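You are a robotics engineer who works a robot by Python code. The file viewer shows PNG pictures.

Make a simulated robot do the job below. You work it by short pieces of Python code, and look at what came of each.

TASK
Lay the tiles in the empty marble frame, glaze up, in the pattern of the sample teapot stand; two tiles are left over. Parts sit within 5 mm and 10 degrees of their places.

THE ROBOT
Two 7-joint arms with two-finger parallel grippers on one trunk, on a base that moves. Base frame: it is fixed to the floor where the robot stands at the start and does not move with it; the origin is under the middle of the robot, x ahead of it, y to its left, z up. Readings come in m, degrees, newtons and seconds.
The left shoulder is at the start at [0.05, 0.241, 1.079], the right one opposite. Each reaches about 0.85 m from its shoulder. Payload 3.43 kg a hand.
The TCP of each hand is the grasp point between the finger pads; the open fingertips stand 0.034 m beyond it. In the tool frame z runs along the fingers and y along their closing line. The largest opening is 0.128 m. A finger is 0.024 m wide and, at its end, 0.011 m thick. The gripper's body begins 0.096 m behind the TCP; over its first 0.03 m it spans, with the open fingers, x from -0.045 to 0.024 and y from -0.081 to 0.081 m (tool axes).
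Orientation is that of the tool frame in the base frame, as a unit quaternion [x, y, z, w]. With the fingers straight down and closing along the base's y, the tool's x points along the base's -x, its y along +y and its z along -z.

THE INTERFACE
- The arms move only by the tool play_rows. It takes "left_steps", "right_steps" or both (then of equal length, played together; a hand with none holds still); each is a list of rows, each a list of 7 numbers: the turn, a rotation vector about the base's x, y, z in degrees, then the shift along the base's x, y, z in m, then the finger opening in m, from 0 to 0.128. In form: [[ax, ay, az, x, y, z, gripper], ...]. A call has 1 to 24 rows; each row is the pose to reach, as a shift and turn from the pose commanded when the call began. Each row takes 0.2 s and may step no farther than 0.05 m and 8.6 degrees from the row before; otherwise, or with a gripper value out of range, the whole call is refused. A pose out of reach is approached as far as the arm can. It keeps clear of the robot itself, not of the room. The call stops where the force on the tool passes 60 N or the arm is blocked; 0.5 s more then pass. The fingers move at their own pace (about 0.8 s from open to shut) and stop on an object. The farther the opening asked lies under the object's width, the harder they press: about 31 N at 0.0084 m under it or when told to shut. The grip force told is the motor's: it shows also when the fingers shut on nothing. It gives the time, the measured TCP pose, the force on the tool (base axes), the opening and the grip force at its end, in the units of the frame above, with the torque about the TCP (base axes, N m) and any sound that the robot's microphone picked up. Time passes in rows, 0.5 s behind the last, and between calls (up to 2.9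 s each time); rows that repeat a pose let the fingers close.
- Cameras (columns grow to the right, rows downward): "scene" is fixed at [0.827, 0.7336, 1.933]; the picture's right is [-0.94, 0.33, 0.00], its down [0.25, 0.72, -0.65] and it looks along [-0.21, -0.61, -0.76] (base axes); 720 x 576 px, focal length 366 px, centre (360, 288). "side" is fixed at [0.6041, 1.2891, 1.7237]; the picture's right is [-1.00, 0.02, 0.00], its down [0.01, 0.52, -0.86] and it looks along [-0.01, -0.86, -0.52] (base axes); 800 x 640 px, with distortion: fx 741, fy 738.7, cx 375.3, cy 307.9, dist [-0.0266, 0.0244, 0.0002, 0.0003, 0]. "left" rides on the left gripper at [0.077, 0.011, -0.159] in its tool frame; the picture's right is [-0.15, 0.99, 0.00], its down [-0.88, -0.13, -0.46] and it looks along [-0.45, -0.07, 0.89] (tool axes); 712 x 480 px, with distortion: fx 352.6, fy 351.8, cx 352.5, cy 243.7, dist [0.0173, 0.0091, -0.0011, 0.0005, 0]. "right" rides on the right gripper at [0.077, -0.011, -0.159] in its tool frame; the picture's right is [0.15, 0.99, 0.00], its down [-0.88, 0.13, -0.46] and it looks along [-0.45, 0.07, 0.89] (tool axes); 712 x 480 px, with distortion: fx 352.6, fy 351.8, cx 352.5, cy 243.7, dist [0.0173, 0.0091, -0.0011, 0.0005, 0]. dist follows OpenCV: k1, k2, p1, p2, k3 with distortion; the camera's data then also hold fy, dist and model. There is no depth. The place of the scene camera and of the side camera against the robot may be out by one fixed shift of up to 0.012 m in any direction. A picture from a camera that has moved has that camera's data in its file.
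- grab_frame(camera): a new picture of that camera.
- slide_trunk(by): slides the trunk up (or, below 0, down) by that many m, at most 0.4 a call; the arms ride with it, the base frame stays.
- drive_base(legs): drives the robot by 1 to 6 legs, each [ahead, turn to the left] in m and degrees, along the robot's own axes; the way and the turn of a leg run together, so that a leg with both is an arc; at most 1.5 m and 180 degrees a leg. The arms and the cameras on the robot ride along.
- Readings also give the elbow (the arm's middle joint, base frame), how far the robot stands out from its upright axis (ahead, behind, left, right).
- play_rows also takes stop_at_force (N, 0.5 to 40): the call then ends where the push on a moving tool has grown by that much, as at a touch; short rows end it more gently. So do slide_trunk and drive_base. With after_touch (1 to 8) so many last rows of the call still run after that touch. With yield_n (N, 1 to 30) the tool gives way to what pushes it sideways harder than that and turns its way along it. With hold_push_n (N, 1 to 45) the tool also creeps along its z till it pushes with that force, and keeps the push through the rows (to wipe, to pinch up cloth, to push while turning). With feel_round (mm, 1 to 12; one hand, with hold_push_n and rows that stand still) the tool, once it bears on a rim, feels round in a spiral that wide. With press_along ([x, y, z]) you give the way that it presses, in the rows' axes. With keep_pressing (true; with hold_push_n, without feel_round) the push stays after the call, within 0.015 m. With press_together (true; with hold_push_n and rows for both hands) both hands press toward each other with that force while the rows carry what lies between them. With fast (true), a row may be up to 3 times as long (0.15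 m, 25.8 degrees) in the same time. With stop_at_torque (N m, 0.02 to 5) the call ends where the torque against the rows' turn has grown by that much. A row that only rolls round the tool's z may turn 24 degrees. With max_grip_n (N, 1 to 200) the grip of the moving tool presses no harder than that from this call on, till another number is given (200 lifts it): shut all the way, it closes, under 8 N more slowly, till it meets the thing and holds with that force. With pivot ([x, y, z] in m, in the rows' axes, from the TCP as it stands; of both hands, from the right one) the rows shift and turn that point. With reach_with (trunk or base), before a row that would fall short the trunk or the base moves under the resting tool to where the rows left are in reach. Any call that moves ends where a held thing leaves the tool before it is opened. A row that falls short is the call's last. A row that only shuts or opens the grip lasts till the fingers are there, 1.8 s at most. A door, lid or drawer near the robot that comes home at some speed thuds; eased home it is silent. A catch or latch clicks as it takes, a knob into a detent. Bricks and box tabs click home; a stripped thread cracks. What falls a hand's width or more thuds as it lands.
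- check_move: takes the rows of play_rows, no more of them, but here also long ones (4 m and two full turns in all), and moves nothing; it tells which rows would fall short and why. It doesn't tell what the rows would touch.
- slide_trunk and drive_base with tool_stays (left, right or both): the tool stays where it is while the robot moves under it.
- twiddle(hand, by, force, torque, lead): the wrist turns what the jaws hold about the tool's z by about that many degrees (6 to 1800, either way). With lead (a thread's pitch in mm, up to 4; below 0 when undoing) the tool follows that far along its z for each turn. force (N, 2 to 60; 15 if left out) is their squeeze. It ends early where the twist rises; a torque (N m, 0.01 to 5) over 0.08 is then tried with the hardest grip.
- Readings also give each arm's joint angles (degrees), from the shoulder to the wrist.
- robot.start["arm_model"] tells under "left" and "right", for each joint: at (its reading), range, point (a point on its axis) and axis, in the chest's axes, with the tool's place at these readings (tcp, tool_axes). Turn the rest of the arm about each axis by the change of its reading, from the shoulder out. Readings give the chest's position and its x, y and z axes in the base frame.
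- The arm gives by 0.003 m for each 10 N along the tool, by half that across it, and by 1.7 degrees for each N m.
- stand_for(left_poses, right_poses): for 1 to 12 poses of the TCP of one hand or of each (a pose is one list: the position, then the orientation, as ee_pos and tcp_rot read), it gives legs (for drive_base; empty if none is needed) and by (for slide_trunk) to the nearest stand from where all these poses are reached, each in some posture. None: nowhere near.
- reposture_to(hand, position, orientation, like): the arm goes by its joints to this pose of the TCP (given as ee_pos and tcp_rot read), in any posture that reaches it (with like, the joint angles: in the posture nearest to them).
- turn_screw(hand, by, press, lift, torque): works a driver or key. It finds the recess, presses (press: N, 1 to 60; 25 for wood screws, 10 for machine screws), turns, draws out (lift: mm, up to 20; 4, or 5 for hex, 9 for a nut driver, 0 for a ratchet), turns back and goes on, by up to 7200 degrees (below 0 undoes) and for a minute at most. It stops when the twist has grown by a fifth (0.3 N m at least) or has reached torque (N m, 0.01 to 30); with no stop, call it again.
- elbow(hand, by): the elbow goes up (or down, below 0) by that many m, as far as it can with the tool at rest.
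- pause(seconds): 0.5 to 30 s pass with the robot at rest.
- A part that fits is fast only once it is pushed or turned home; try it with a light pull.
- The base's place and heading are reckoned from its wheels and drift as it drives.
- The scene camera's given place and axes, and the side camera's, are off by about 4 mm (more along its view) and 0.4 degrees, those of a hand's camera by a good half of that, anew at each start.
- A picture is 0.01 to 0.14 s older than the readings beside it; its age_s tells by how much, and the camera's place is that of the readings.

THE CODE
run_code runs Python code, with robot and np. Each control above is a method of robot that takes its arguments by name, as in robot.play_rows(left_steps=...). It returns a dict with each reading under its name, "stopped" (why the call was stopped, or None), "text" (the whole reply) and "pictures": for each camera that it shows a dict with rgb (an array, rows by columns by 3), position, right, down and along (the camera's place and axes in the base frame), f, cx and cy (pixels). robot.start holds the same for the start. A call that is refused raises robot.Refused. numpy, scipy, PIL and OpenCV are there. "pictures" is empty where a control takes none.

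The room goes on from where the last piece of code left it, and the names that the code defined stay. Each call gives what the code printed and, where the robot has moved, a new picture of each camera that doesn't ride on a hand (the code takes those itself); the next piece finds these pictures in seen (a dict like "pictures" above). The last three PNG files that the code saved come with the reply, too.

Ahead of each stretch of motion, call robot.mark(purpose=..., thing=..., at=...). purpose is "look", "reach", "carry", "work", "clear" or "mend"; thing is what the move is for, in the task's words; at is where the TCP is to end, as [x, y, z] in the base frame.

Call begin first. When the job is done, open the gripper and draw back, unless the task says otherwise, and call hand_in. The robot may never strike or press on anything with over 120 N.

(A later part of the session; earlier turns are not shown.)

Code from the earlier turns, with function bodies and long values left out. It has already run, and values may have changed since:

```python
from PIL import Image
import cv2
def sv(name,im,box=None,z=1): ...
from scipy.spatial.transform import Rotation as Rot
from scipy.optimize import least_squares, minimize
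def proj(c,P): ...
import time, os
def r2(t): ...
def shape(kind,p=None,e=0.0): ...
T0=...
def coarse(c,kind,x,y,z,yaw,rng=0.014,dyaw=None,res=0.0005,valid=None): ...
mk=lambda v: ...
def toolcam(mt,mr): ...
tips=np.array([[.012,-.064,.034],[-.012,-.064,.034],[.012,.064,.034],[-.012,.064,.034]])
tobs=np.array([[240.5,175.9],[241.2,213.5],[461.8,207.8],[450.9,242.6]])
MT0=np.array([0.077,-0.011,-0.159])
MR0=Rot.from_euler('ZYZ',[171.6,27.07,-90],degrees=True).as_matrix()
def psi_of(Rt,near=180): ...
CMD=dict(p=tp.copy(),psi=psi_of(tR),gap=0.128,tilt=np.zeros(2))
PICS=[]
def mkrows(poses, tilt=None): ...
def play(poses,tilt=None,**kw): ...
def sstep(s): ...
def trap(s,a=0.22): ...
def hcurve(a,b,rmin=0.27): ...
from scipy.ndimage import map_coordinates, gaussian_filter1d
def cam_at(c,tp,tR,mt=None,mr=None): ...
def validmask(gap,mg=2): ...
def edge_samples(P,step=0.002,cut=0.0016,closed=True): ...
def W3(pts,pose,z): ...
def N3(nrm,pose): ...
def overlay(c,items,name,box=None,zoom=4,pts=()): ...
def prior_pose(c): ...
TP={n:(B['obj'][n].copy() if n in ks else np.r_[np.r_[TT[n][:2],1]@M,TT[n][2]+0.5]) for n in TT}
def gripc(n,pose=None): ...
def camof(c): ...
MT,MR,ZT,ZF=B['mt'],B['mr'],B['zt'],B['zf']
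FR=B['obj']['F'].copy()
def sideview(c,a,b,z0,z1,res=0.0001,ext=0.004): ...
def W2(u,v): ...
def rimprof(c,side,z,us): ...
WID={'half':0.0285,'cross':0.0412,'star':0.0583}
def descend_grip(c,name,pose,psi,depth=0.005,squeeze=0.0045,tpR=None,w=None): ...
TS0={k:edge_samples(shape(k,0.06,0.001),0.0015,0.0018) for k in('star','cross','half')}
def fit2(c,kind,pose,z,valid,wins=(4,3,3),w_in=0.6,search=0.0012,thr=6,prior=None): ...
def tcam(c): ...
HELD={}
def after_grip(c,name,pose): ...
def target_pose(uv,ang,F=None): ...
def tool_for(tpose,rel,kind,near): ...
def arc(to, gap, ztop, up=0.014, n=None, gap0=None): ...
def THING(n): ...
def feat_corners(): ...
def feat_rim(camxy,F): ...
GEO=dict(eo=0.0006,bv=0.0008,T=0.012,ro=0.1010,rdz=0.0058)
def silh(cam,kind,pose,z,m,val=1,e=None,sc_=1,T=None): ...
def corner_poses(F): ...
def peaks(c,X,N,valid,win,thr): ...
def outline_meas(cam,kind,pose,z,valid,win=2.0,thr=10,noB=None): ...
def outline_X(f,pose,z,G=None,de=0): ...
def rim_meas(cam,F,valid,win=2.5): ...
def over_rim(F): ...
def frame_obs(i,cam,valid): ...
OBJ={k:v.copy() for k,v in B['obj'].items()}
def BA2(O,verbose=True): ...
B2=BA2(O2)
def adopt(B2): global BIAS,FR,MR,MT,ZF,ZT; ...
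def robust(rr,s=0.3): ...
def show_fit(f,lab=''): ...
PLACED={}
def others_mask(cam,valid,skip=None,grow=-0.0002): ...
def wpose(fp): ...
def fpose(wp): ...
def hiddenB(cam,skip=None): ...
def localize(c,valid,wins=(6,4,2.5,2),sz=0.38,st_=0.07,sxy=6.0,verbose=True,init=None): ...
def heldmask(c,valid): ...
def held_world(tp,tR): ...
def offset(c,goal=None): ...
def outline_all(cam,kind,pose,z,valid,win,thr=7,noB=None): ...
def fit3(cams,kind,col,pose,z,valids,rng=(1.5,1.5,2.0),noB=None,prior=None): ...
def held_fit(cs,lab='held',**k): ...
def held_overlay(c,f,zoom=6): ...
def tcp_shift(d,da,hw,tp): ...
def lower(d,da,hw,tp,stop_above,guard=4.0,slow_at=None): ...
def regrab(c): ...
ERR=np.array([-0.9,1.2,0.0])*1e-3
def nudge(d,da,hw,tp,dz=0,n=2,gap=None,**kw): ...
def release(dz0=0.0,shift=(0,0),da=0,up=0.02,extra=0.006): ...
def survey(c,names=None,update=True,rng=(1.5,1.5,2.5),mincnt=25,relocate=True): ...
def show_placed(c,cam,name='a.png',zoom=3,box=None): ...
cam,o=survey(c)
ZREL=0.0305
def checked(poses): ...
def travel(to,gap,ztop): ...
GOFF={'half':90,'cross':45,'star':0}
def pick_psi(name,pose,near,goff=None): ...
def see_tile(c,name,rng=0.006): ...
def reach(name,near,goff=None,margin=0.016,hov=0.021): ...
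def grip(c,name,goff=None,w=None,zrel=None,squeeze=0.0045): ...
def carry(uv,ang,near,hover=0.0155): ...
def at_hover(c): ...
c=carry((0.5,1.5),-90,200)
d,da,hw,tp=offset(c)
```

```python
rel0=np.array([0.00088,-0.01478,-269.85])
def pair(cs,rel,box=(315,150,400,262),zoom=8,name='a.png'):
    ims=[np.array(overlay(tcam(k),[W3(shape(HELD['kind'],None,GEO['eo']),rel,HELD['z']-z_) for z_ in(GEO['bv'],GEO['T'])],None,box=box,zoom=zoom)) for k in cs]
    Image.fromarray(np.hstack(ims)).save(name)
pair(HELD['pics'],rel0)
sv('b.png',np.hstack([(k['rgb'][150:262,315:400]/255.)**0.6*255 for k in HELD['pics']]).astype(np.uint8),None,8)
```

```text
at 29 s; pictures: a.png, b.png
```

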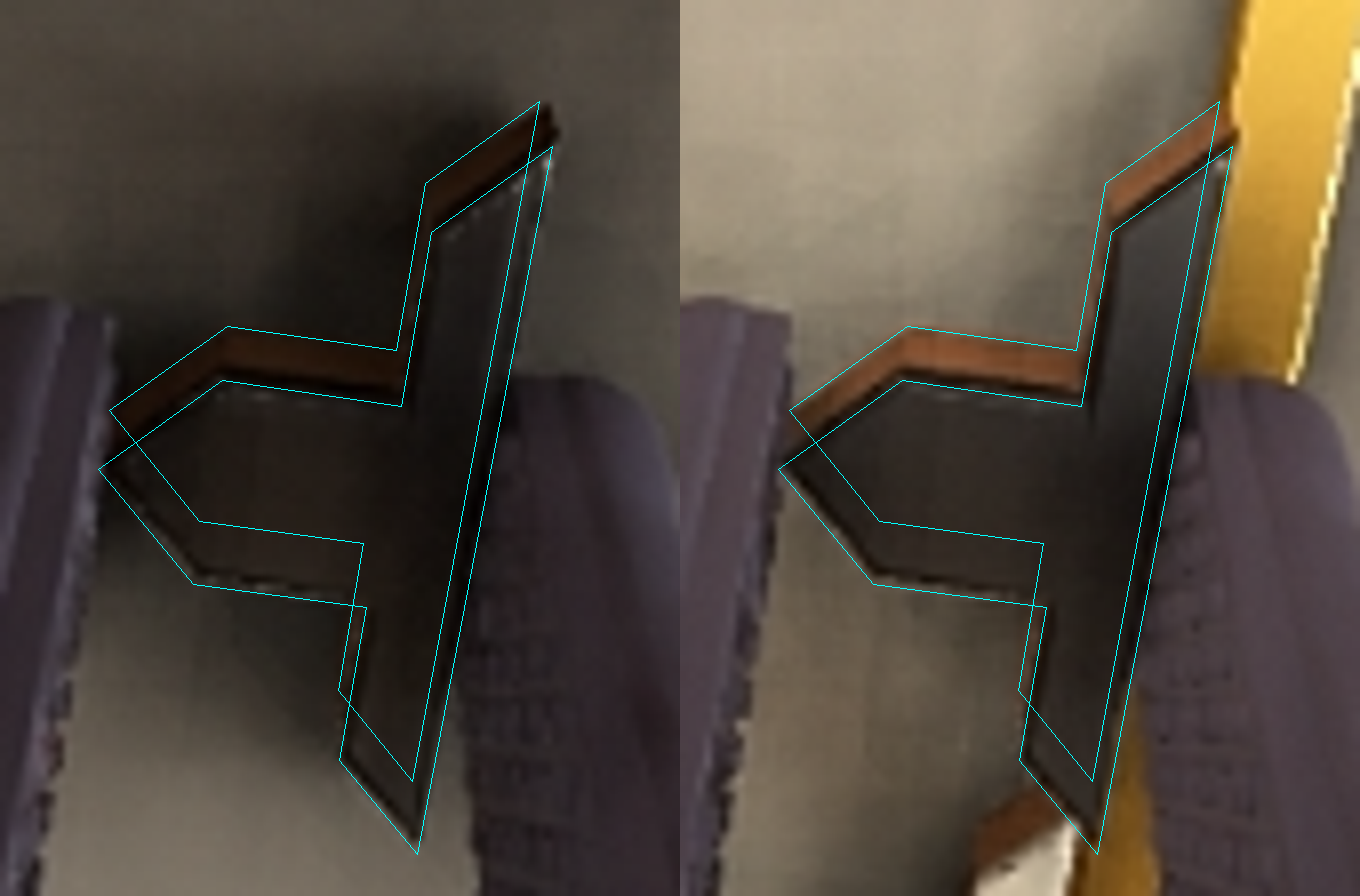

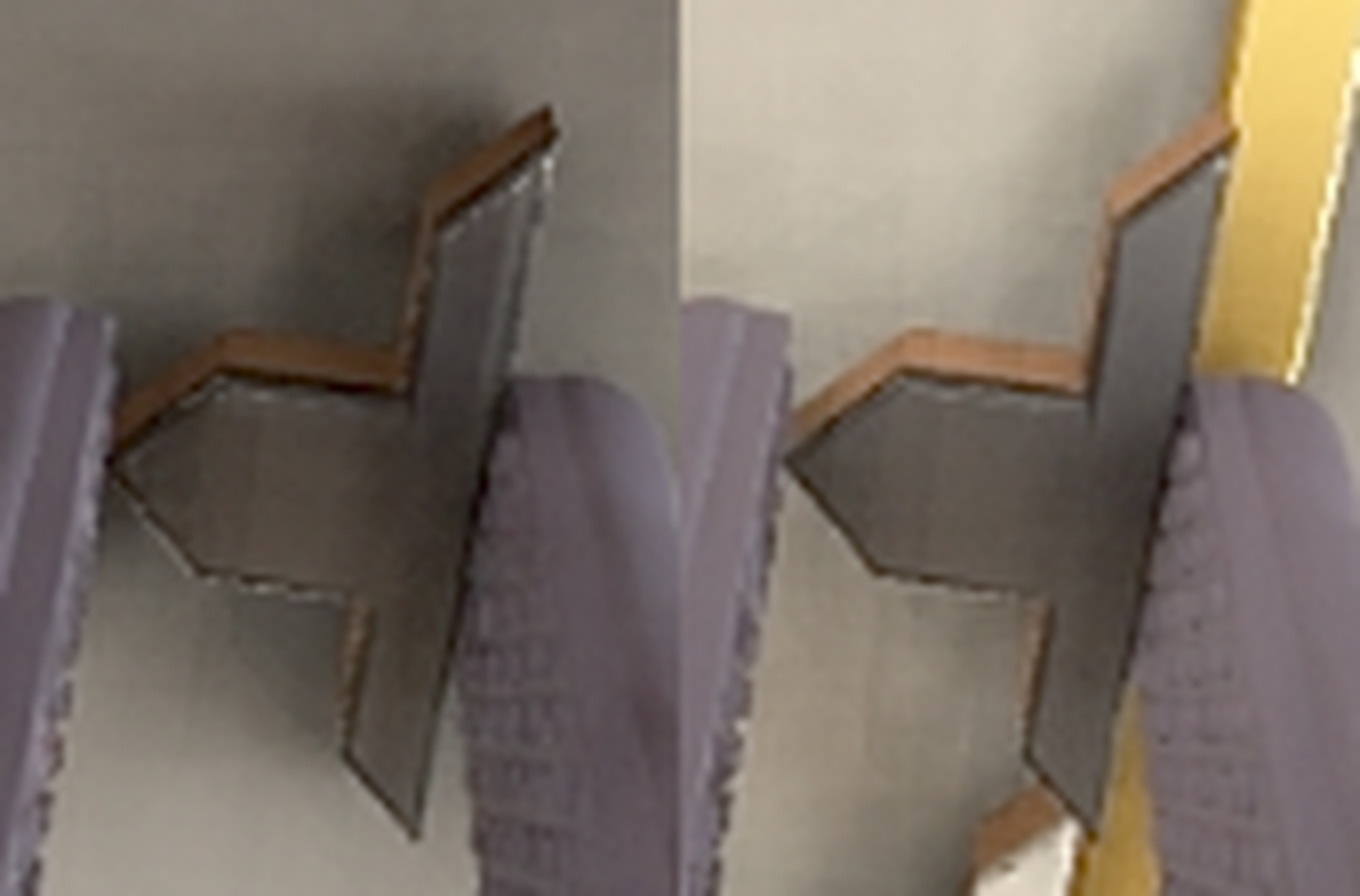

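```python
def profile_map(cam,kind,pose,z,valid):
    pts,nrm,eid=edge_samples(shape(kind,0.06,0.001),0.0015,0.003)
    X=W3(pts+nrm*0.001,pose,z);N=N3(nrm,pose)
    tn=((cam['position']-X)[:,:2]*N[:,:2]).sum(1)/(cam['position'][2]-z)
    ss=np.arange(-0.004,0.010,0.00005)
    uv=proj(cam,X[:,None]+N[:,None]*ss[None,:,None]).astype(np.float32)
    im=cv2.remap(cam['rgb'],uv[...,0],uv[...,1],cv2.INTER_CUBIC);V=cv2.remap(valid,uv[...,0],uv[...,1],cv2.INTER_NEAREST,borderValue=0)
    out=[]
    for e in np.unique(eid):
        k=(eid==e)&V[:,40:130].all(1)
        if k.sum()>=2: out.append((tn[k].mean(),im[k].mean(0)))
    return out
def draw_prof(lst,H=560):
    im=np.full((H,280,3),255,np.uint8)
    for t,pr in lst:
        y=int((t+0.7)/1.4*H)
        if 3<y<H-4: im[y-3:y+4]=pr
    im[::3,80]=(0,255,255);im[::3,60]=(255,0,255);im[H//2,::3]=0
    return im
cols=[]
for n,ids in(('Bb',(0,1)),('Ra',(0,1)),('Wa',(0,)),('Bc',(0,1)),('Rb',(0,))):
    l=[]
    for i in ids: l+=profile_map(cam_at(PICS[i],*B2['pose'][i]),T0[n][0],OBJ[n],ZT,validmask(PICS[i]['gap']))
    cols.append(draw_prof(l))
sv('a.png',np.hstack(cols),None,1.15)
k=PICS[9];sv('b.png',k['rgb'],None,1.5)
```

```text
at 29 s; pictures: a.png, b.png
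```

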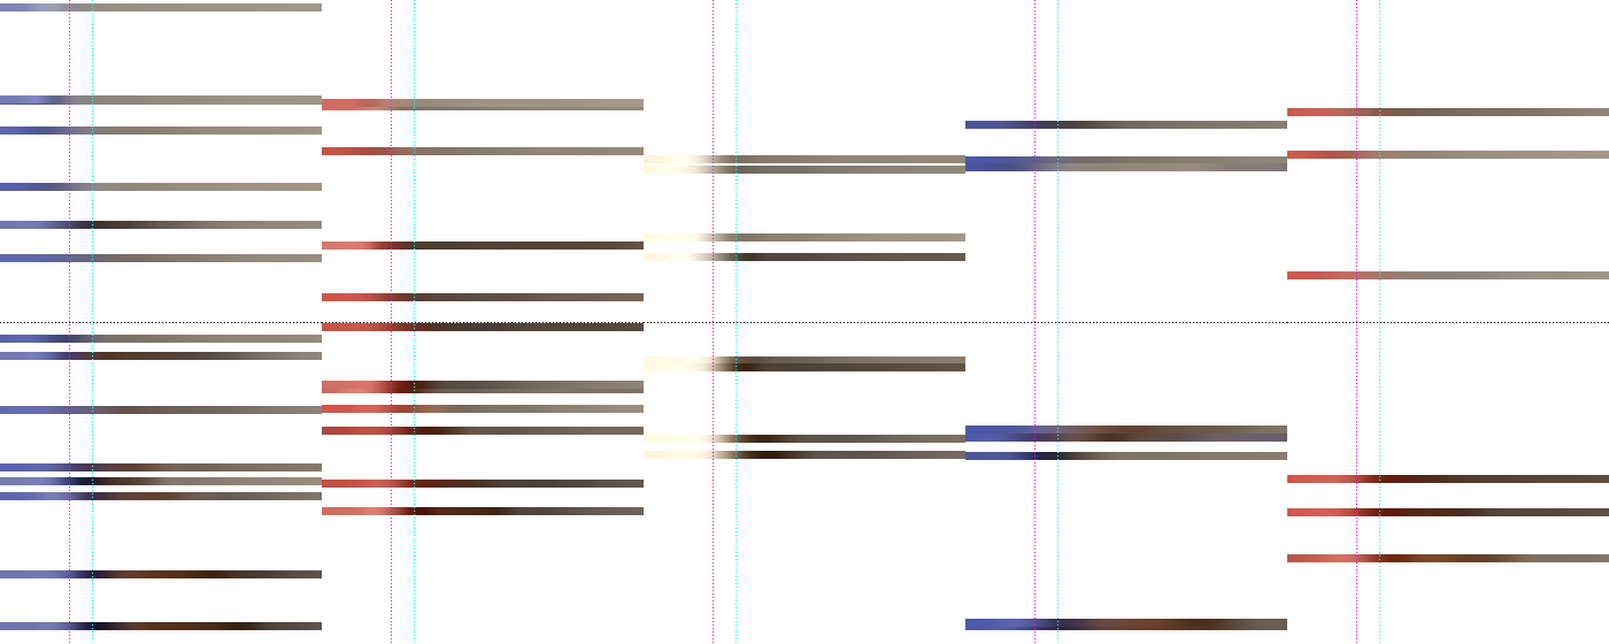

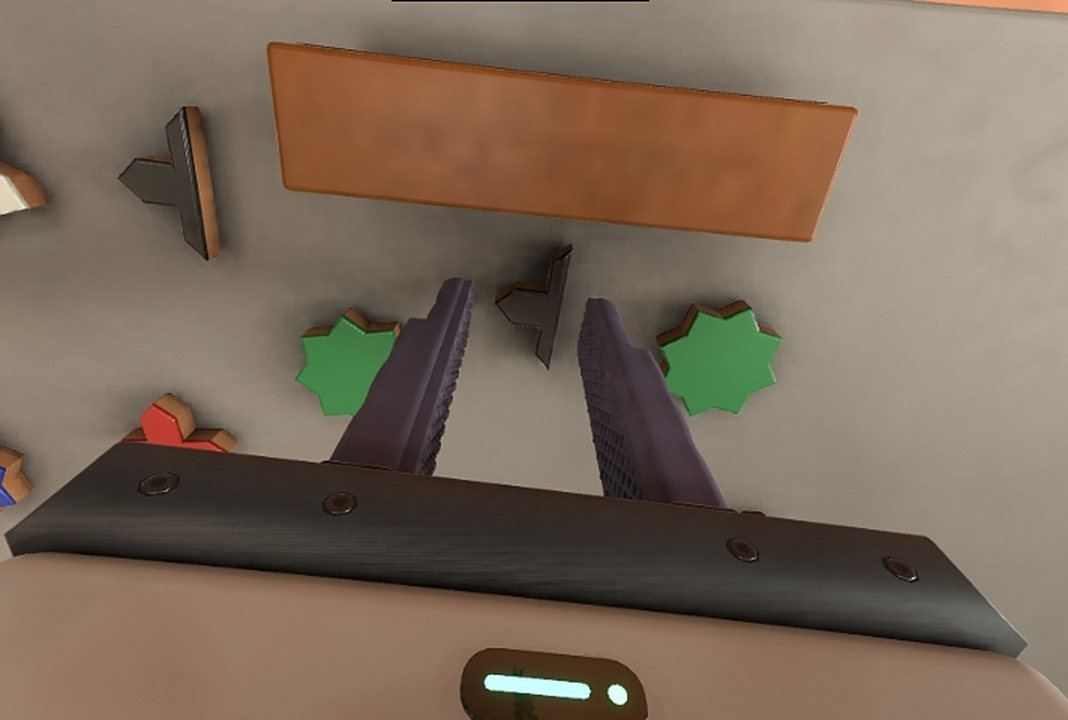

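```python
k=PICS[10];g=lambda im:((im/255.)**0.75*255).astype(np.uint8)
sv('a.png',g(k['rgb']),(0,40,170,210),7)
sv('b.png',g(k['rgb']),(430,185,560,310),9)
sv('c.png',g(PICS[11]['rgb']),None,2)
```

```text
at 29 s; pictures: a.png, b.png, c.png
```

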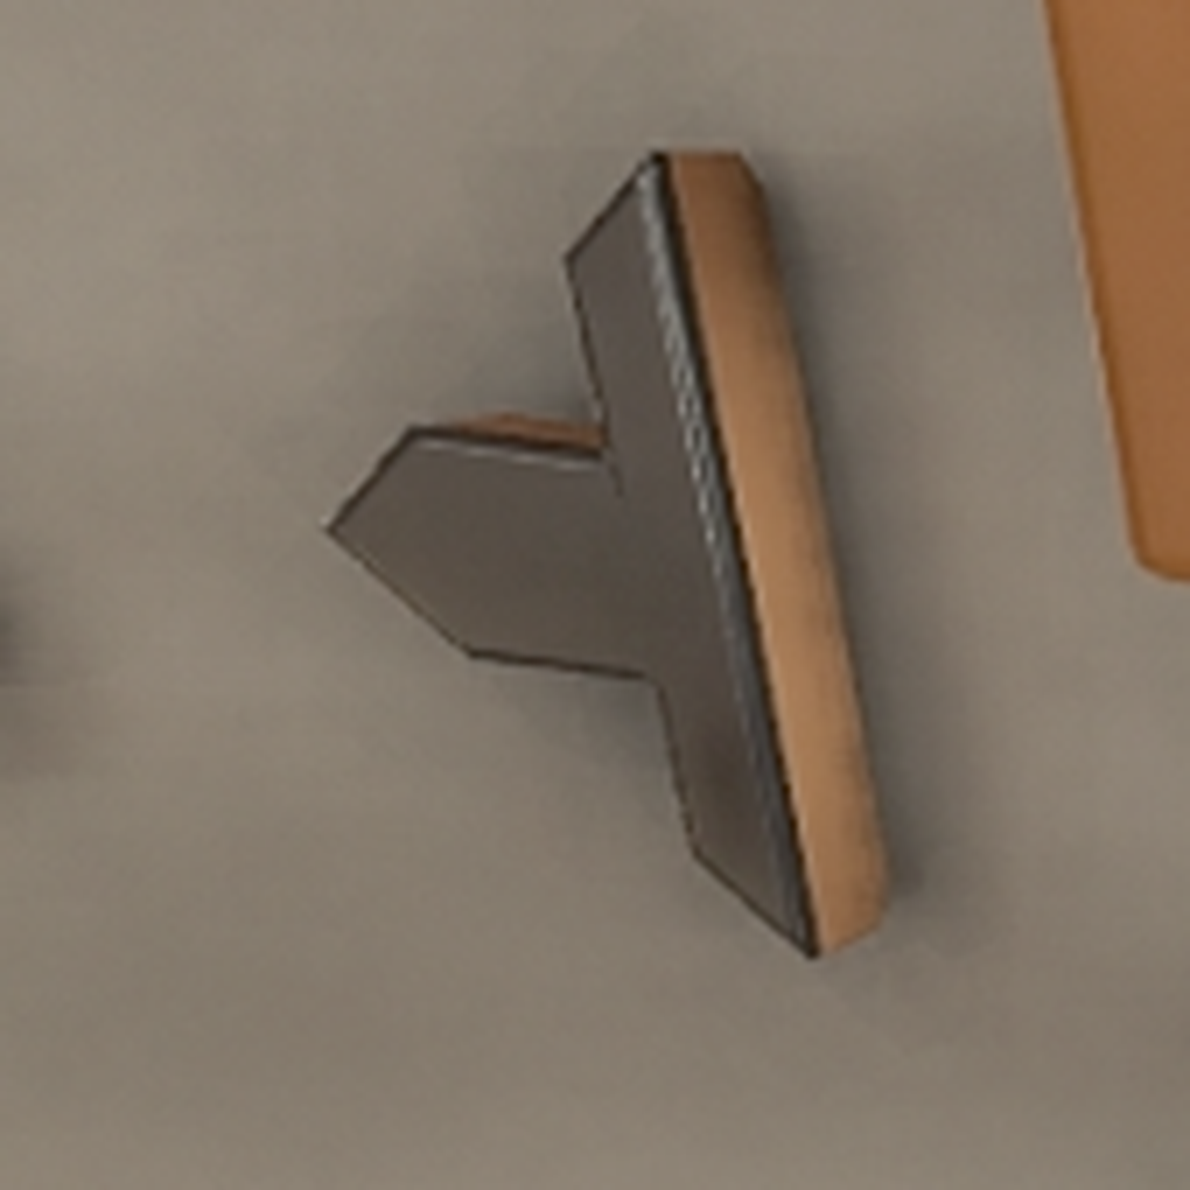

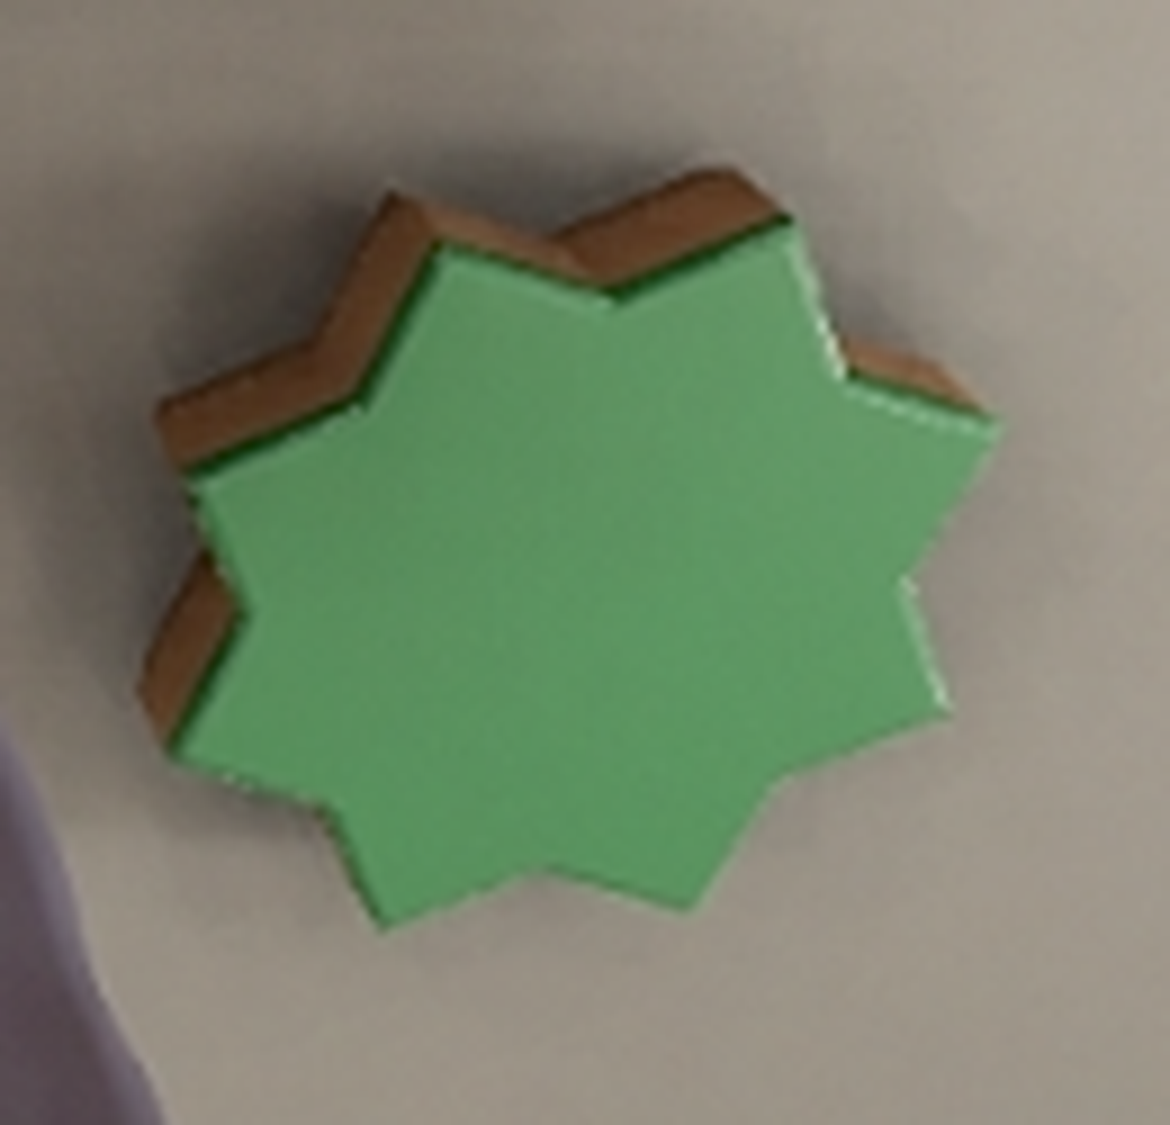

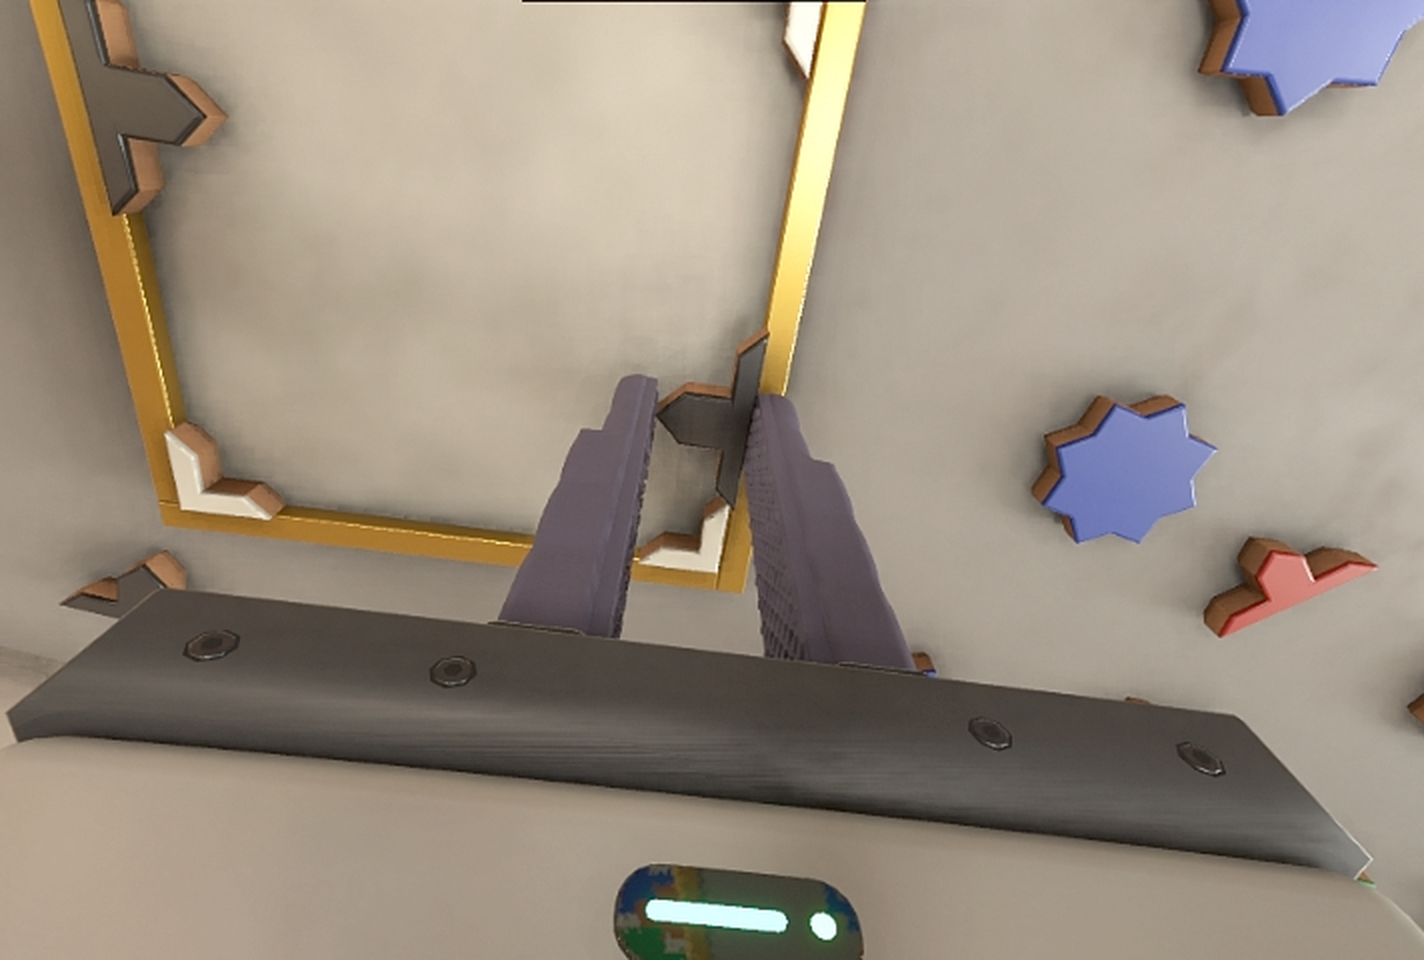

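```python
GEO=dict(eo=0.0006,et=0.0013,bv=0.0008,gd=0.002,T1=0.010,cw=0.001,T=0.0125,ro=0.1008,rdz=0.0062)
ZT-=0.0004;ZF-=0.0004
BIAS={k:0. for k in('Sw','Sr','Sb','Sg','Sk','Sy','Gw','Gr','Gb','Gg','Gk','Gy','B')}
def featX(P0,N0,ty,tn,pose,z,G=None):
    G=G or GEO
    eS=np.where(G['et']<G['eo']-G['bv']*tn,G['et'],G['eo']);dS=np.where(eS==G['eo'],G['bv'],0)
    low=(G['T']-G['T1'])*tn>G['cw'];eB=np.where(low,G['eo']+G['cw'],G['eo']);dB=np.where(low,G['T'],G['T1'])
    e=np.choose(ty,[eS,G['eo'],eB]);dd=np.choose(ty,[dS,G['gd'],dB])
    X=W3(P0+N0*(0.001-e)[:,None],pose,z);X[:,2]-=dd;return X
def peaks2(c,X,N,valid,win,thr,vec=None):
    u=proj(c,X);Tn=np.c_[-N[:,1],N[:,0],np.zeros(len(N))]
    t=proj(c,X+Tn*1e-3)-u;t/=np.linalg.norm(t,axis=1)[:,None]
    n=np.c_[t[:,1],-t[:,0]];n*=np.sign(((proj(c,X+N*1e-3)-u)*n).sum(1))[:,None]
    ss=np.arange(-win-1,win+1.01,0.25);im=c['rgb'].astype(np.float32);prof=0
    for k in(-1,0,1):
        G=(u[:,None]+n[:,None]*ss[None,:,None]+t[:,None]*k).astype(np.float32);prof=prof+cv2.remap(im,G[...,0],G[...,1],cv2.INTER_CUBIC)/3
    G=(u[:,None]+n[:,None]*ss[None,:,None]).astype(np.float32);V=cv2.remap(valid,G[...,0],G[...,1],cv2.INTER_NEAREST,borderValue=0)
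    dg=gaussian_filter1d(prof,1.3,axis=1,order=1,mode='nearest')*4
    g=np.linalg.norm(dg,axis=2) if vec is None else dg@np.array(vec,float);mid=len(ss)//2
    Pk=np.zeros((len(u),5));Wk=np.zeros((len(u),5))
    for i in range(len(u)):
        gi=g[i]
        if V[i,mid-5:mid+6].all():
            js=np.where((gi[4:-4]>=gi[3:-5])&(gi[4:-4]>gi[5:-3])&(gi[4:-4]>thr)&(V[i,4:-4]>0))[0]+4
            for m,j in enumerate(sorted(js,key=lambda j:-gi[j])[:5]):
                Pk[i,m]=ss[j]+0.125*(gi[j-1]-gi[j+1])/(gi[j-1]-2*gi[j]+gi[j+1]);Wk[i,m]=gi[j]
    return u,n,Pk,Wk
GV={'k':(1.6,0,-1.6),'b':(1,0,-1),'g':(1.5,-1,-0.5),'w':(-.58,-.58,-.58),'r':(-0.6,2.2,0),'y':(0.5,-1.5,0)}
def feats(cam,kind,col,pose,z,valid,win,noB=None,thr=7):
    pts,nrm,eid=TS0[kind];X=W3(pts,pose,z);N=N3(nrm,pose)
    tn=((cam['position']-X)[:,:2]*N[:,:2]).sum(1)/(cam['position'][2]-z)
    m=silh(cam,kind,pose,z,np.zeros((960,1424),np.uint8),sc_=2,T=GEO['T1'])
    def inside(U): U=np.round((U+.5)*2-.5).astype(int);return m[np.clip(U[:,1],0,959),np.clip(U[:,0],0,1423)]>0
    out=[]
    for ty,sel in((0,tn<0.04),(1,tn>0.15),(2,tn>0.15)):
        if not sel.any(): continue
        T=np.full(sel.sum(),ty);X=featX(pts[sel],nrm[sel],T,tn[sel],pose,z)
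        u,n,Pk,Wk=peaks2(cam,X,N[sel],valid,win,thr,GV[col] if ty==1 else None);ok=Wk[:,0]>0
        if ty!=1: ok&=~inside(u+n*1.7)&~inside(u+n*3)
        if ty==2 and noB is not None: ok&=~noB(X)
        W=np.minimum(1,Wk/(35. if ty!=1 else 25.))
        if ty==0:
            dP=Pk[:,None,:]-Pk[:,:,None];W=W*np.where(((dP>0.5)&(dP<2.6)&(Wk[:,None,:]>0.5*Wk[:,:,None])).any(2),0.4,1)
        out.append(dict(P0=pts[sel][ok],N0=nrm[sel][ok],ty=T[ok],tn=tn[sel][ok],u=u[ok],n=n[ok],Pk=Pk[ok],W=W[ok]))
    f={k:np.concatenate([o[k] for o in out]) for k in out[0]};f.update(kind=kind,col=col);return f
def fbias(f,Bi=None): Bi=Bi or BIAS;return np.choose(f['ty'],[Bi['S'+f['col']],Bi['G'+f['col']],Bi['B']])
def fX(f,pose,z,G=None): return featX(f['P0'],f['N0'],f['ty'],f['tn'],pose,z,G)
def fit3(cams,kind,col,pose,z,valids,rng=(1.5,1.5,2.0),noB=None,prior=None):
    if isinstance(cams,dict): cams=[cams];valids=[valids]
    v=np.array(pose,float);U=np.array([1e-3,1e-3,1])
    for it in range(2):
        Js=[];Ps=[];Q=[]
        for cam,valid in zip(cams,valids):
            f=feats(cam,kind,col,v,z,valid,(max(rng[0],rng[1])*2+2) if it==0 else 3,noB)
            if len(f['u'])==0: continue
            g=lambda p_:((proj(cam,fX(f,p_,z))-f['u'])*f['n']).sum(1)
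            Js.append(np.stack([g(v+d*U) for d in np.eye(3)],1));Ps.append(f['Pk']-fbias(f)[:,None]);Q.append(f)
        if not Js: return None
        J=np.vstack(Js);Pk=np.vstack(Ps);W=np.vstack([f['W'] for f in Q])
        if len(J)<8: return None
        def cost(D,s):
            D=np.asarray(D);rr=(D@J.T)[...,None]-Pk
            cst=-0.3*np.log(0.04+(W*np.exp(-rr*rr/2/s/s)).max(-1)).sum(-1)
            if prior is not None: cst=cst+0.5*((((v-prior[0])/U+D)/prior[1])**2).sum(-1)
            return cst
        d0=np.zeros(3)
        if it==0:
            G=np.stack(np.meshgrid(*[np.linspace(-a,a,int(min(25,max(5,2*a/b+1)))) for a,b in zip(rng,(0.25,0.25,0.5))]),-1).reshape(-1,3)
            cs=np.concatenate([cost(G[i:i+1000],0.55) for i in range(0,len(G),1000)]);d0=G[np.argmin(cs)]
        d=minimize(lambda d:cost(d,0.42),d0,method='Nelder-Mead',options=dict(initial_simplex=d0+np.vstack([np.zeros(3),np.eye(3)*0.15]),xatol=0.005,fatol=1e-3)).x
        v=v+d*U
    R_=(J@d)[:,None]-Pk;k=(W*np.exp(-np.minimum(R_**2/2/0.7**2,40))).argmax(1);rr=abs(R_[np.arange(len(k)),k]);inl=rr<0.6
    sd_=np.sqrt(np.diag(np.linalg.inv(J[inl].T@J[inl]*0.3/0.42**2+1e-3*np.eye(3))))
    f=Q[-1];k=k[-len(f['u']):]
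    return dict(f,pose=v,z=z,q=f['u']+f['n']*f['Pk'][np.arange(len(k)),k][:,None],rms=1.48*np.median(rr),cnt=int(inl.sum()),tot=len(rr),sd=sd_)
def assoc(f,sg=0.9):
    k=(f['W']*np.exp(-np.minimum((f['Pk']-fbias(f)[:,None])**2/2/sg**2,40))).argmax(1);return dict(f,q=f['u']+f['n']*f['Pk'][np.arange(len(k)),k][:,None])
# which tile lay loose in which picture
GONE={'Kd':3,'Ka':10}
def loose_obs(i,names=None,maxd=0.3):
    c=PICS[i];cam=cam_at(c,*c.get('loc',prior_pose(c)));v=validmask(c['gap']);o=[]
    for n in names or TP:
        if i>=GONE.get(n,999) or np.linalg.norm(TP[n][:2]-cam['position'][:2])>maxd: continue
        k,col=T0[n][:2];X=W3(shape(k),TP[n],ZT)
        if ((X-cam['position'])@cam['along']).min()<0.08: continue
        U=np.round(proj(cam,X)).astype(int);ins=(U[:,0]>5)&(U[:,0]<706)&(U[:,1]>5)&(U[:,1]<470)
        if ins.mean()<0.85 or v[U[ins,1],U[ins,0]].mean()<0.8: continue
        b=coarse(cam,k,*TP[n][:2],ZT,TP[n][2],0.006,4,valid=v);f=fit3(cam,k,col,b[1:],ZT,v,(1.5,1.5,2))
        if f and f['cnt']>0.6*f['tot'] and f['cnt']>35: o.append(dict(f,pic=i,name=n))
    return o
t0=time.time();O3=[]
for i in range(len(PICS)):
    o=loose_obs(i);O3+=o;print(i,[(f['name'],f['cnt'],f['tot']) for f in o])
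print(time.time()-t0)
```

```text
0 [('Ra', 84, 109), ('Rb', 87, 106), ('Kb', 69, 103), ('Wa', 92, 92), ('Ba', 80, 96), ('Bb', 119, 131), ('Ga', 128, 142)]
1 [('Ra', 47, 59), ('Kd', 101, 105), ('Bb', 109, 117), ('Bc', 128, 137)]
2 [('Kd', 77, 95)]
3 []
4 []
5 []
6 []
7 []
8 []
9 [('Ka', 76, 78), ('Kb', 89, 118)]
10 [('Kb', 83, 118), ('Gb', 110, 113)]
11 [('Rc', 96, 111), ('Bc', 104, 117)]
2.2363319396972656
at 29 s; pictures: none, as the robot has not moved
```

```python
def frame_obs(i,cam,valid):
    o=[];hb=over_rim(FR) if i<8 else hiddenB(cam)
    for k,cp in enumerate(corner_poses(FR)):
        if ((np.r_[cp[:2],ZF]-cam['position'])@cam['along'])<0.08: continue
        f=assoc(feats(cam,'quarter','w',cp,ZF,valid,2.5,hb,12))
        if len(f['q'])>5: o.append(dict(f,pic=i,name='F',corner=k))
    f=rim_meas(cam,FR,valid)
    if len(f['q'])>3: o.append(dict(f,pic=i,name='F',col='rim'))
    return o
GK=['eo','et','bv','gd','T1','cw','T','ro','rdz'];GP=np.array([0.6,1.3,0.8,2,10,1,12.3,100.8,6.2]);GS=np.array([.3,.3,.02,.7,1,.4,.7,1,1.]);BK=list(BIAS)
def BA3(O,verbose=True):
    pics=sorted({f['pic'] for f in O});names=sorted({f['name'] for f in O});pp={i:prior_pose(PICS[i]) for i in pics}
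    n0=8+len(GK)+len(BK);ip={i:n0+6*k for k,i in enumerate(pics)};b=n0+6*len(pics);io={n:b+3*k for k,n in enumerate(names)};nv=b+3*len(names)
    o0={n:(FR if n=='F' else [f for f in O if f['name']==n][-1]['pose']).copy() for n in names}
    def unpack(v): return MT0+v[:3]*1e-3,Rot.from_rotvec(v[3:6],degrees=True).as_matrix()@MR0,0.811+v[6]*1e-3,0.825+v[7]*1e-3,dict(zip(GK,(GP+v[8:17])*1e-3)),dict(zip(BK,v[17:n0]))
    def poses(v,i): d=v[ip[i]:ip[i]+6];return pp[i][0]+d[:3]*1e-3,Rot.from_rotvec(d[3:],degrees=True).as_matrix()@pp[i][1]
    def one(v,f):
        mt,mr,zt,zf,G,Bi=unpack(v);cam=cam_at(PICS[f['pic']],*poses(v,f['pic']),mt,mr)
        po=o0[f['name']]+v[io[f['name']]:io[f['name']]+3]*[1e-3,1e-3,1];bias=0
        if f['kind']=='rim': X=W3(f['P0']+f['N0']*G['ro'],po,zf-G['rdz'])
        else: X=fX(f,corner_poses(po)[f['corner']],zf,G) if 'corner' in f else fX(f,po,zt,G);bias=fbias(f,Bi)
        return ((proj(cam,X)-f['q'])*f['n']).sum(1)+bias
    ps=np.full(nv,1e3);ps[:3]=2.5;ps[3:6]=0.25;ps[8:17]=GS;ps[17:n0]=0.2
    for i in pics: ps[ip[i]:ip[i]+6]=[.38]*3+[.07]*3
    v=np.zeros(nv);v[:3]=(MT-MT0)*1e3;v[3:6]=Rot.from_matrix(MR@MR0.T).as_rotvec(degrees=True);v[6]=(ZT-0.811)*1e3;v[7]=(ZF-0.825)*1e3
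    for it in range(9):
        H=np.diag(1/ps**2);gr=v/ps**2;sc_=[3,1.5,0.8,0.5,0.35,0.3,0.3,0.3,0.3][it];RR=[]
        for f in O:
            idx=np.r_[np.arange(n0),ip[f['pic']]+np.arange(6),io[f['name']]+np.arange(3)];r0=one(v,f);RR.append(r0)
            if it in(0,2,4,6):
                J=np.zeros((len(r0),len(idx)))
                for a,j in enumerate(idx): w=v.copy();w[j]+=0.01;J[:,a]=(one(w,f)-r0)/0.01
                f['_J']=J
            J=f['_J'];w=0.2/0.09/(1+r0**2/2/sc_**2);H[np.ix_(idx,idx)]+=J.T@(J*w[:,None]);gr[idx]+=J.T@(w*r0)
        tf=lambda v:((proj(toolcam(*unpack(v)[:2]),tips)-tobs)/0.7).ravel();r0=tf(v);J=np.stack([(tf(v+np.eye(nv)[j]*0.01)-r0)/0.01 for j in range(6)],1)
        H[:6,:6]+=J.T@J;gr[:6]+=J.T@r0;v=v-np.linalg.solve(H,gr)
    sd_=np.sqrt(np.diag(np.linalg.inv(H)));mt,mr,zt,zf,G,Bi=unpack(v)
    if verbose:
        print('mount',np.round(v[:6],2),'+-',np.round(sd_[:6],2));print('zt %.4f zf %.4f'%(zt,zf),{k:round(float(x)*1e3,2) for k,x in G.items()},'sd',np.round(sd_[6:17],2));print({k:round(float(x),2) for k,x in Bi.items()})
        print('pose rms',np.round(np.sqrt(np.mean([v[ip[i]:ip[i]+6]**2 for i in pics],0)),2),'px',round(1.48*np.median(abs(np.concatenate(RR))),3))
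        A=[(f,r_) for f,r_ in zip(O,RR) if f['kind']!='rim'];ty=np.concatenate([f['ty'] for f,_ in A]);tn=np.concatenate([f['tn'] for f,_ in A]);rr=np.concatenate([r_ for _,r_ in A])
        for t in range(3): print('SGB'[t],[(round(lo,2),round(float(np.median(rr[k])),2),round(1.48*float(np.median(abs(rr[k]))),2)) for lo in np.arange(-1,1,0.15).tolist() for k in [(ty==t)&(tn>=lo)&(tn<lo+0.15)] if k.sum()>25])
    return dict(mt=mt,mr=mr,zt=zt,zf=zf,G=G,bias=Bi,obj={n:o0[n]+v[io[n]:io[n]+3]*[1e-3,1e-3,1] for n in names},pose={i:poses(v,i) for i in pics})
for i in (0,1,2,3,4,6,8,11):
    k=PICS[i];v=validmask(k['gap'])
    if i in(3,4,6): v=silh(tcam(k),'half',np.array([0.0004,0.0147,-90]),-0.0273,v,0,e=-0.001)
    if i==11: v=heldmask(k,v)
    O3+=frame_obs(i,cam_at(k,*(B2['pose'][i] if i<5 else k['loc'])),v)
t0=time.time();B3=BA3(O3);print(time.time()-t0,B3['obj']['F'])
```

```text
mount [-0.73  0.76 -1.18  0.09  0.11 -0.22] +- [0.3  0.25 0.57 0.04 0.04 0.04]
zt 0.8112 zf 0.8253 {'eo': 0.77, 'et': 1.68, 'bv': 0.8, 'gd': 2.58, 'T1': 10.24, 'cw': 0.53, 'T': 12.9, 'ro': 100.87, 'rdz': 6.81} sd [0.62 0.59 0.04 0.1  0.02 0.12 0.42 0.13 0.22 0.07 0.13]
{'Sw': 0.1, 'Sr': 0.04, 'Sb': -0.09, 'Sg': 0.03, 'Sk': -0.03, 'Sy': 0.0, 'Gw': -0.33, 'Gr': 0.42, 'Gb': -0.01, 'Gg': -0.13, 'Gk': -0.16, 'Gy': 0.0, 'B': 0.06}
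pose rms [0.28 0.23 0.21 0.02 0.03 0.03] px 0.233
S [(-1.0, 0.02, 0.11), (-0.85, 0.01, 0.2), (-0.7, -0.16, 0.31), (-0.55, 0.07, 0.25), (-0.4, -0.05, 0.23), (-0.25, 0.01, 0.15), (-0.1, 0.03, 0.23)]
G [(0.05, -0.0, 0.17), (0.2, 0.03, 0.22), (0.35, -0.01, 0.29), (0.5, 0.02, 0.2), (0.65, -0.04, 0.13), (0.8, -0.14, 0.4)]
B [(0.05, 0.08, 0.35), (0.2, 0.04, 0.28), (0.35, -0.06, 0.4), (0.5, -0.1, 0.49), (0.65, 0.93, 1.37), (0.8, 0.23, 1.14)]
1.0066635608673096 [ 0.8546 -0.0679 21.5977]
at 29 s; pictures: none, as the robot has not moved
```

```python
def adopt(B):
    global MT,MR,ZT,ZF,FR
    MT,MR,ZT,ZF=B['mt'],B['mr'],B['zt'],B['zf'];GEO.update(B['G']);BIAS.update(B['bias']);FR=B['obj']['F'].copy()
    for n,v in B['obj'].items():
        if n!='F': TP[n]=v.copy()
zt_old=0.8117;adopt(B3);BIAS['Sy']=0.05
HELD['z']+=ZT-zt_old;ZREL=0.0305+(zt_old-ZT);print(HELD['z'],ZREL)
def localize(c,valid,wins=(6,4,2.5,2.5),sz=0.35,st_=0.06,sxy=6.0,verbose=True,init=None):
    tp0,tR0=prior_pose(c);v=np.zeros(6) if init is None else np.array(init,float)
    mk=lambda v:(tp0+v[:3]*1e-3,Rot.from_rotvec(v[3:],degrees=True).as_matrix()@tR0);sg=np.array([sxy,sxy,sz,st_,st_,1.0])
    for w in wins:
        cam=cam_at(c,*mk(v));X=[];q=[];n=[];bs=[];wt=[];hb=hiddenB(cam)
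        for cp in corner_poses(FR):
            if ((np.r_[cp[:2],ZF]-cam['position'])@cam['along'])<0.08: continue
            f=assoc(feats(cam,'quarter','w',cp,ZF,valid,w,hb,12),w/2.7);X.append(fX(f,cp,ZF));q.append(f['q']);n.append(f['n']);bs.append(fbias(f));wt.append(np.where(f['ty']==2,0.25,0.45))
        nc=sum(map(len,q));f=rim_meas(cam,FR,valid,w);X.append(W3(f['P0']+f['N0']*GEO['ro'],FR,ZF-GEO['rdz']));q.append(f['q']);n.append(f['n']);bs.append(np.zeros(len(f['q'])));wt.append(np.full(len(f['q']),0.35))
        X=np.vstack(X);q=np.vstack(q);n=np.vstack(n);bs=np.concatenate(bs);wt=np.concatenate(wt)
        raw=lambda v:((proj(cam_at(c,*mk(v)),X)-q)*n).sum(1)+bs
        s=least_squares(lambda v:np.r_[robust(raw(v),1.2 if w>4.5 else 0.6 if w>3 else 0.3)*wt,v/sg],v);v=s.x
    rr=abs(raw(v));sd_=np.sqrt(np.diag(np.linalg.inv(s.jac.T@s.jac)))
    if verbose: print('loc',np.round(v,2),'corner %.2f %d/%d rim %.2f %d'%(1.48*np.median(rr[:nc]) if nc else 0,(rr[:nc]<0.6).sum(),nc,1.48*np.median(rr[nc:]) if len(rr)>nc else 0,len(rr)-nc),'sd',np.round(sd_[[0,1,2,5]],2))
    c['loc']=mk(v);c['locq']=q;c['locsd']=sd_;c['locok']=(rr[:nc]<0.6).sum()
    return mk(v)
def tile_lines(kind,pose,z): return [W3(shape(kind,None,GEO['eo']),pose,z-z_) for z_ in(GEO['gd'],GEO['T1'])]
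def held_overlay(c,f,zoom=6): return overlay(tcam(c),tile_lines(HELD['kind'],f['pose'],HELD['z']),None,box=(285,145,420,270),zoom=zoom)
HELD['rel']=rel0
for k in HELD['pics']: f=held_fit(k)
f=held_fit(HELD['pics']);HELD['rel']=f['pose'];held_overlay(c,f,7).save('h.png')
d,da,hw,tp=offset(c);survey(c,relocate=False);survey(PICS[8]) if False else None
h_=dict(HELD);HELD.clear();survey(PICS[8]);HELD.update(h_)
```

```text
-0.03071250728991637 0.03100779918585031
held [   1.31  -14.8  -270.11] z -30.7 rms 0.24 48/49 sd [0.1  0.1  0.25]
held [   1.2   -14.81 -270.21] z -30.7 rms 0.16 60/60 sd [0.09 0.09 0.24]
held [   1.24  -14.81 -270.17] z -30.7 rms 0.19 109/111 sd [0.07 0.07 0.17]
loc [ 0.21 -0.04  0.23 -0.01 -0.    0.04] corner 0.24 119/138 rim 0.26 93 sd [0.17 0.1  0.17 0.04]
to go mm [  1.85   0.35 -14.74] deg 0.51 (frame axes [ 1.85 -0.35] )
   Kd dev [-0.04 -0.51  0.25] 81/86 sd [0.1  0.05 0.18]
loc [-0.52  0.14  0.25  0.01  0.02  0.02] corner 0.18 84/96 rim 0.25 60 sd [0.12 0.1  0.17 0.06]
   Kd dev [ 0.07 -1.12  0.91] 75/94 sd [0.11 0.08 0.26]
at 29 s; pictures: h.png
```

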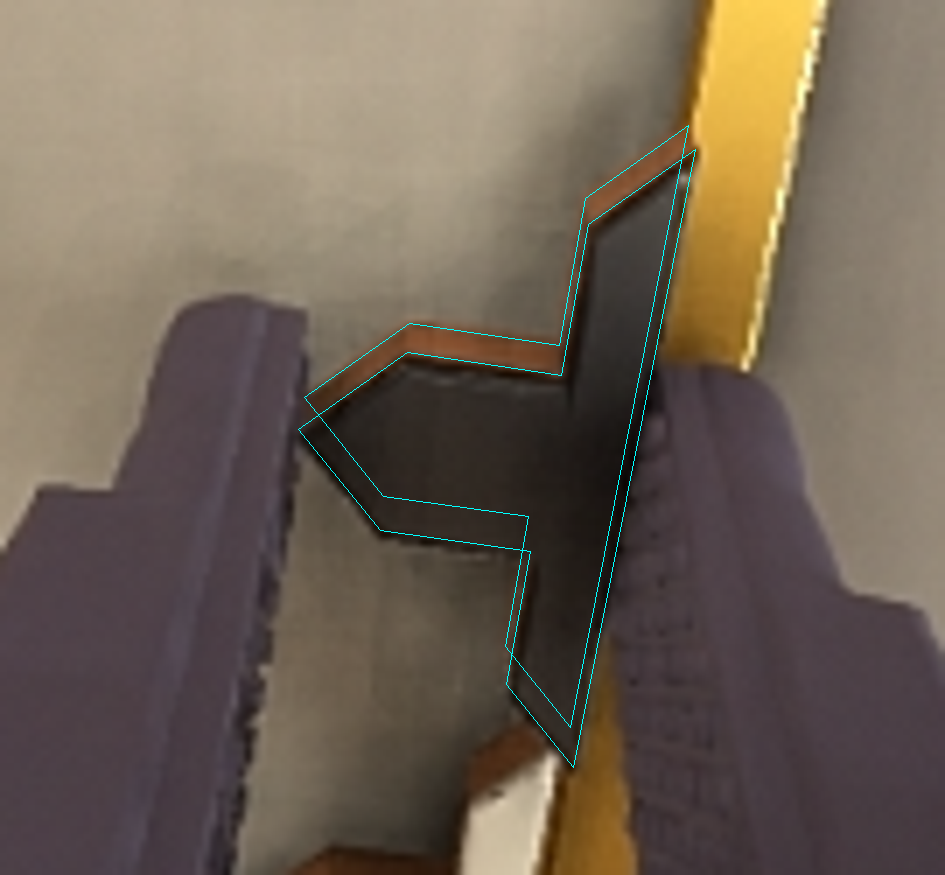

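```python
PLACED['Kd']['pose']=np.array([-0.03,-0.0906,90.3]);PLACED['Kd']['hist']=[]
c=lower(d,da,hw,tp,0.0008,guard=5)
d,da,hw,tp=offset(c);print(np.round((tp-CMD['p'])*1e3,2))
```

```text
#12 t=30.5 stop=None err_mm=[-1.3  1.  -1.6] dpsi=-0.25 tilt=[-0.06  0.14] F=[0.0, -0.7, -0.4] gap=0.0274 grip=12.2
   right joints allow a turn about the tool's z of: [290.0, -50.0]
loc [-0.3   0.81 -0.1   0.03 -0.01  0.08] corner 0.35 124/147 rim 0.17 88 sd [0.13 0.09 0.15 0.04]
to go mm [-0.18 -0.55 -0.75] deg 0.01 (frame axes [-0.37 -0.44] )
[-2.24  1.53 -0.72]
at 31 s; pictures: scene, side
```

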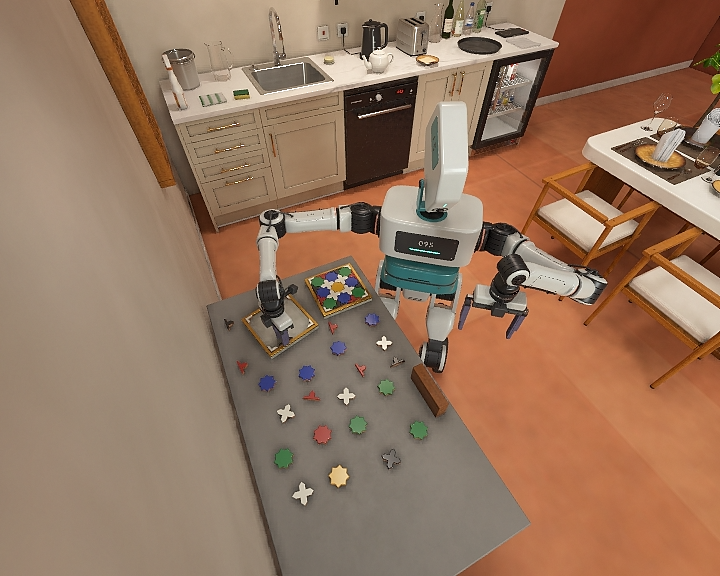

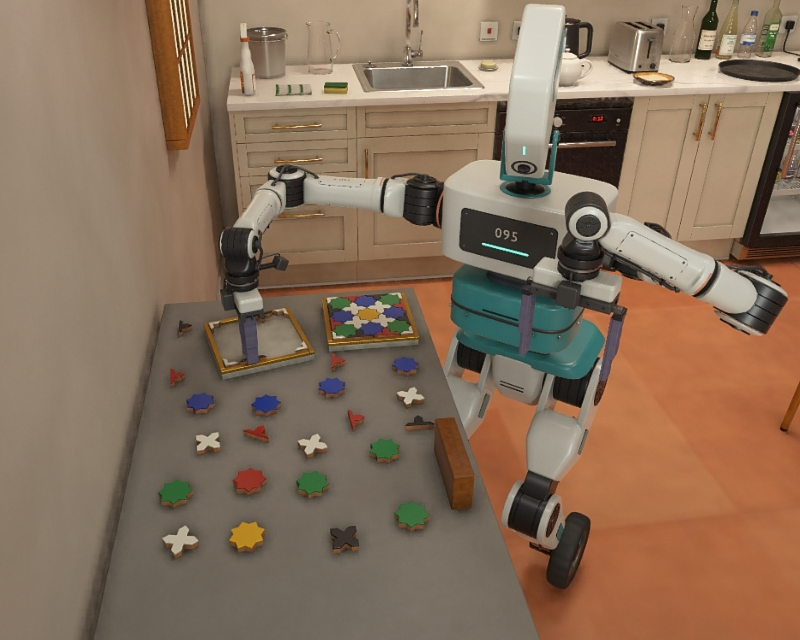

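```python
def goal_of(uv,ang,kind):
    g=np.r_[np.array(uv)*0.06,ang]
    if kind=='half': g[:2]-=r2(ang)@[0.0003,0]
    return g
def setdown(c,goal=None,extra_down=0.0):
    d,da,hw,tp=offset(c,goal_of(HELD['uv'],HELD['ang'],HELD['kind']) if goal is None else goal)
    assert np.linalg.norm(d[:2])<0.0015 and abs(da)<1.5 and -0.0025<d[2]<0.001,(d,da)
    n=HELD['name'];GONE[n]=PICS.index(HELD['pics'][0]) if False else [i for i,k in enumerate(PICS) if k is HELD['pics'][0]][0]
    c=release(dz0=min(d[2],0)-extra_down,shift=tcp_shift(d,da,hw,tp)*0.85,da=da*0.8)
    cam,o=survey(c);show_placed(c,cam,'a.png',zoom=2,box=(0,0,712,360));return c
c=setdown(c)
ERR=np.array([-2.0,1.1,-0.4])*1e-3
c,f=reach('Rb',100)
```

```text
loc [-0.3   0.81 -0.1   0.03 -0.01  0.08] corner 0.35 124/147 rim 0.17 88 sd [0.13 0.09 0.15 0.04]
to go mm [-0.29 -0.27 -0.75] deg 0.01 (frame axes [-0.37 -0.14] )
#13 t=32.5 stop=None err_mm=[-1.5  1.4  1.4] dpsi=-0.24 tilt=[-0.04  0.07] F=[-0.2, -0.5, 0.5] gap=0.0396 grip=0.0
   right joints allow a turn about the tool's z of: [290.0, -50.0]
loc [-0.5   0.1  -0.37  0.03 -0.    0.  ] corner 0.25 119/141 rim 0.23 98 sd [0.16 0.1  0.17 0.04]
   Kd dev [-0.05 -0.56  0.14] 77/86 sd [0.1  0.05 0.21]
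   Ka dev [-1.25 -0.03 -0.04] 79/82 sd [0.1  0.07 0.25]
#14 t=35.8 stop=None err_mm=[-2.2 -0.4 -1.8] dpsi=-0.04 tilt=[ 0.3  -0.29] F=[1.2, 0.1, -0.3] gap=0.0447 grip=0.0
   right joints allow a turn about the tool's z of: [160.0, -180.0]
Rb moved [-0.8 -1.1 -0.3]  [641.28 201.87 191.59] z 811.2 rms 0.17 76/83 sd [0.07 0.1  0.24]
at 36 s; pictures: scene, side, a.png, p.png
```

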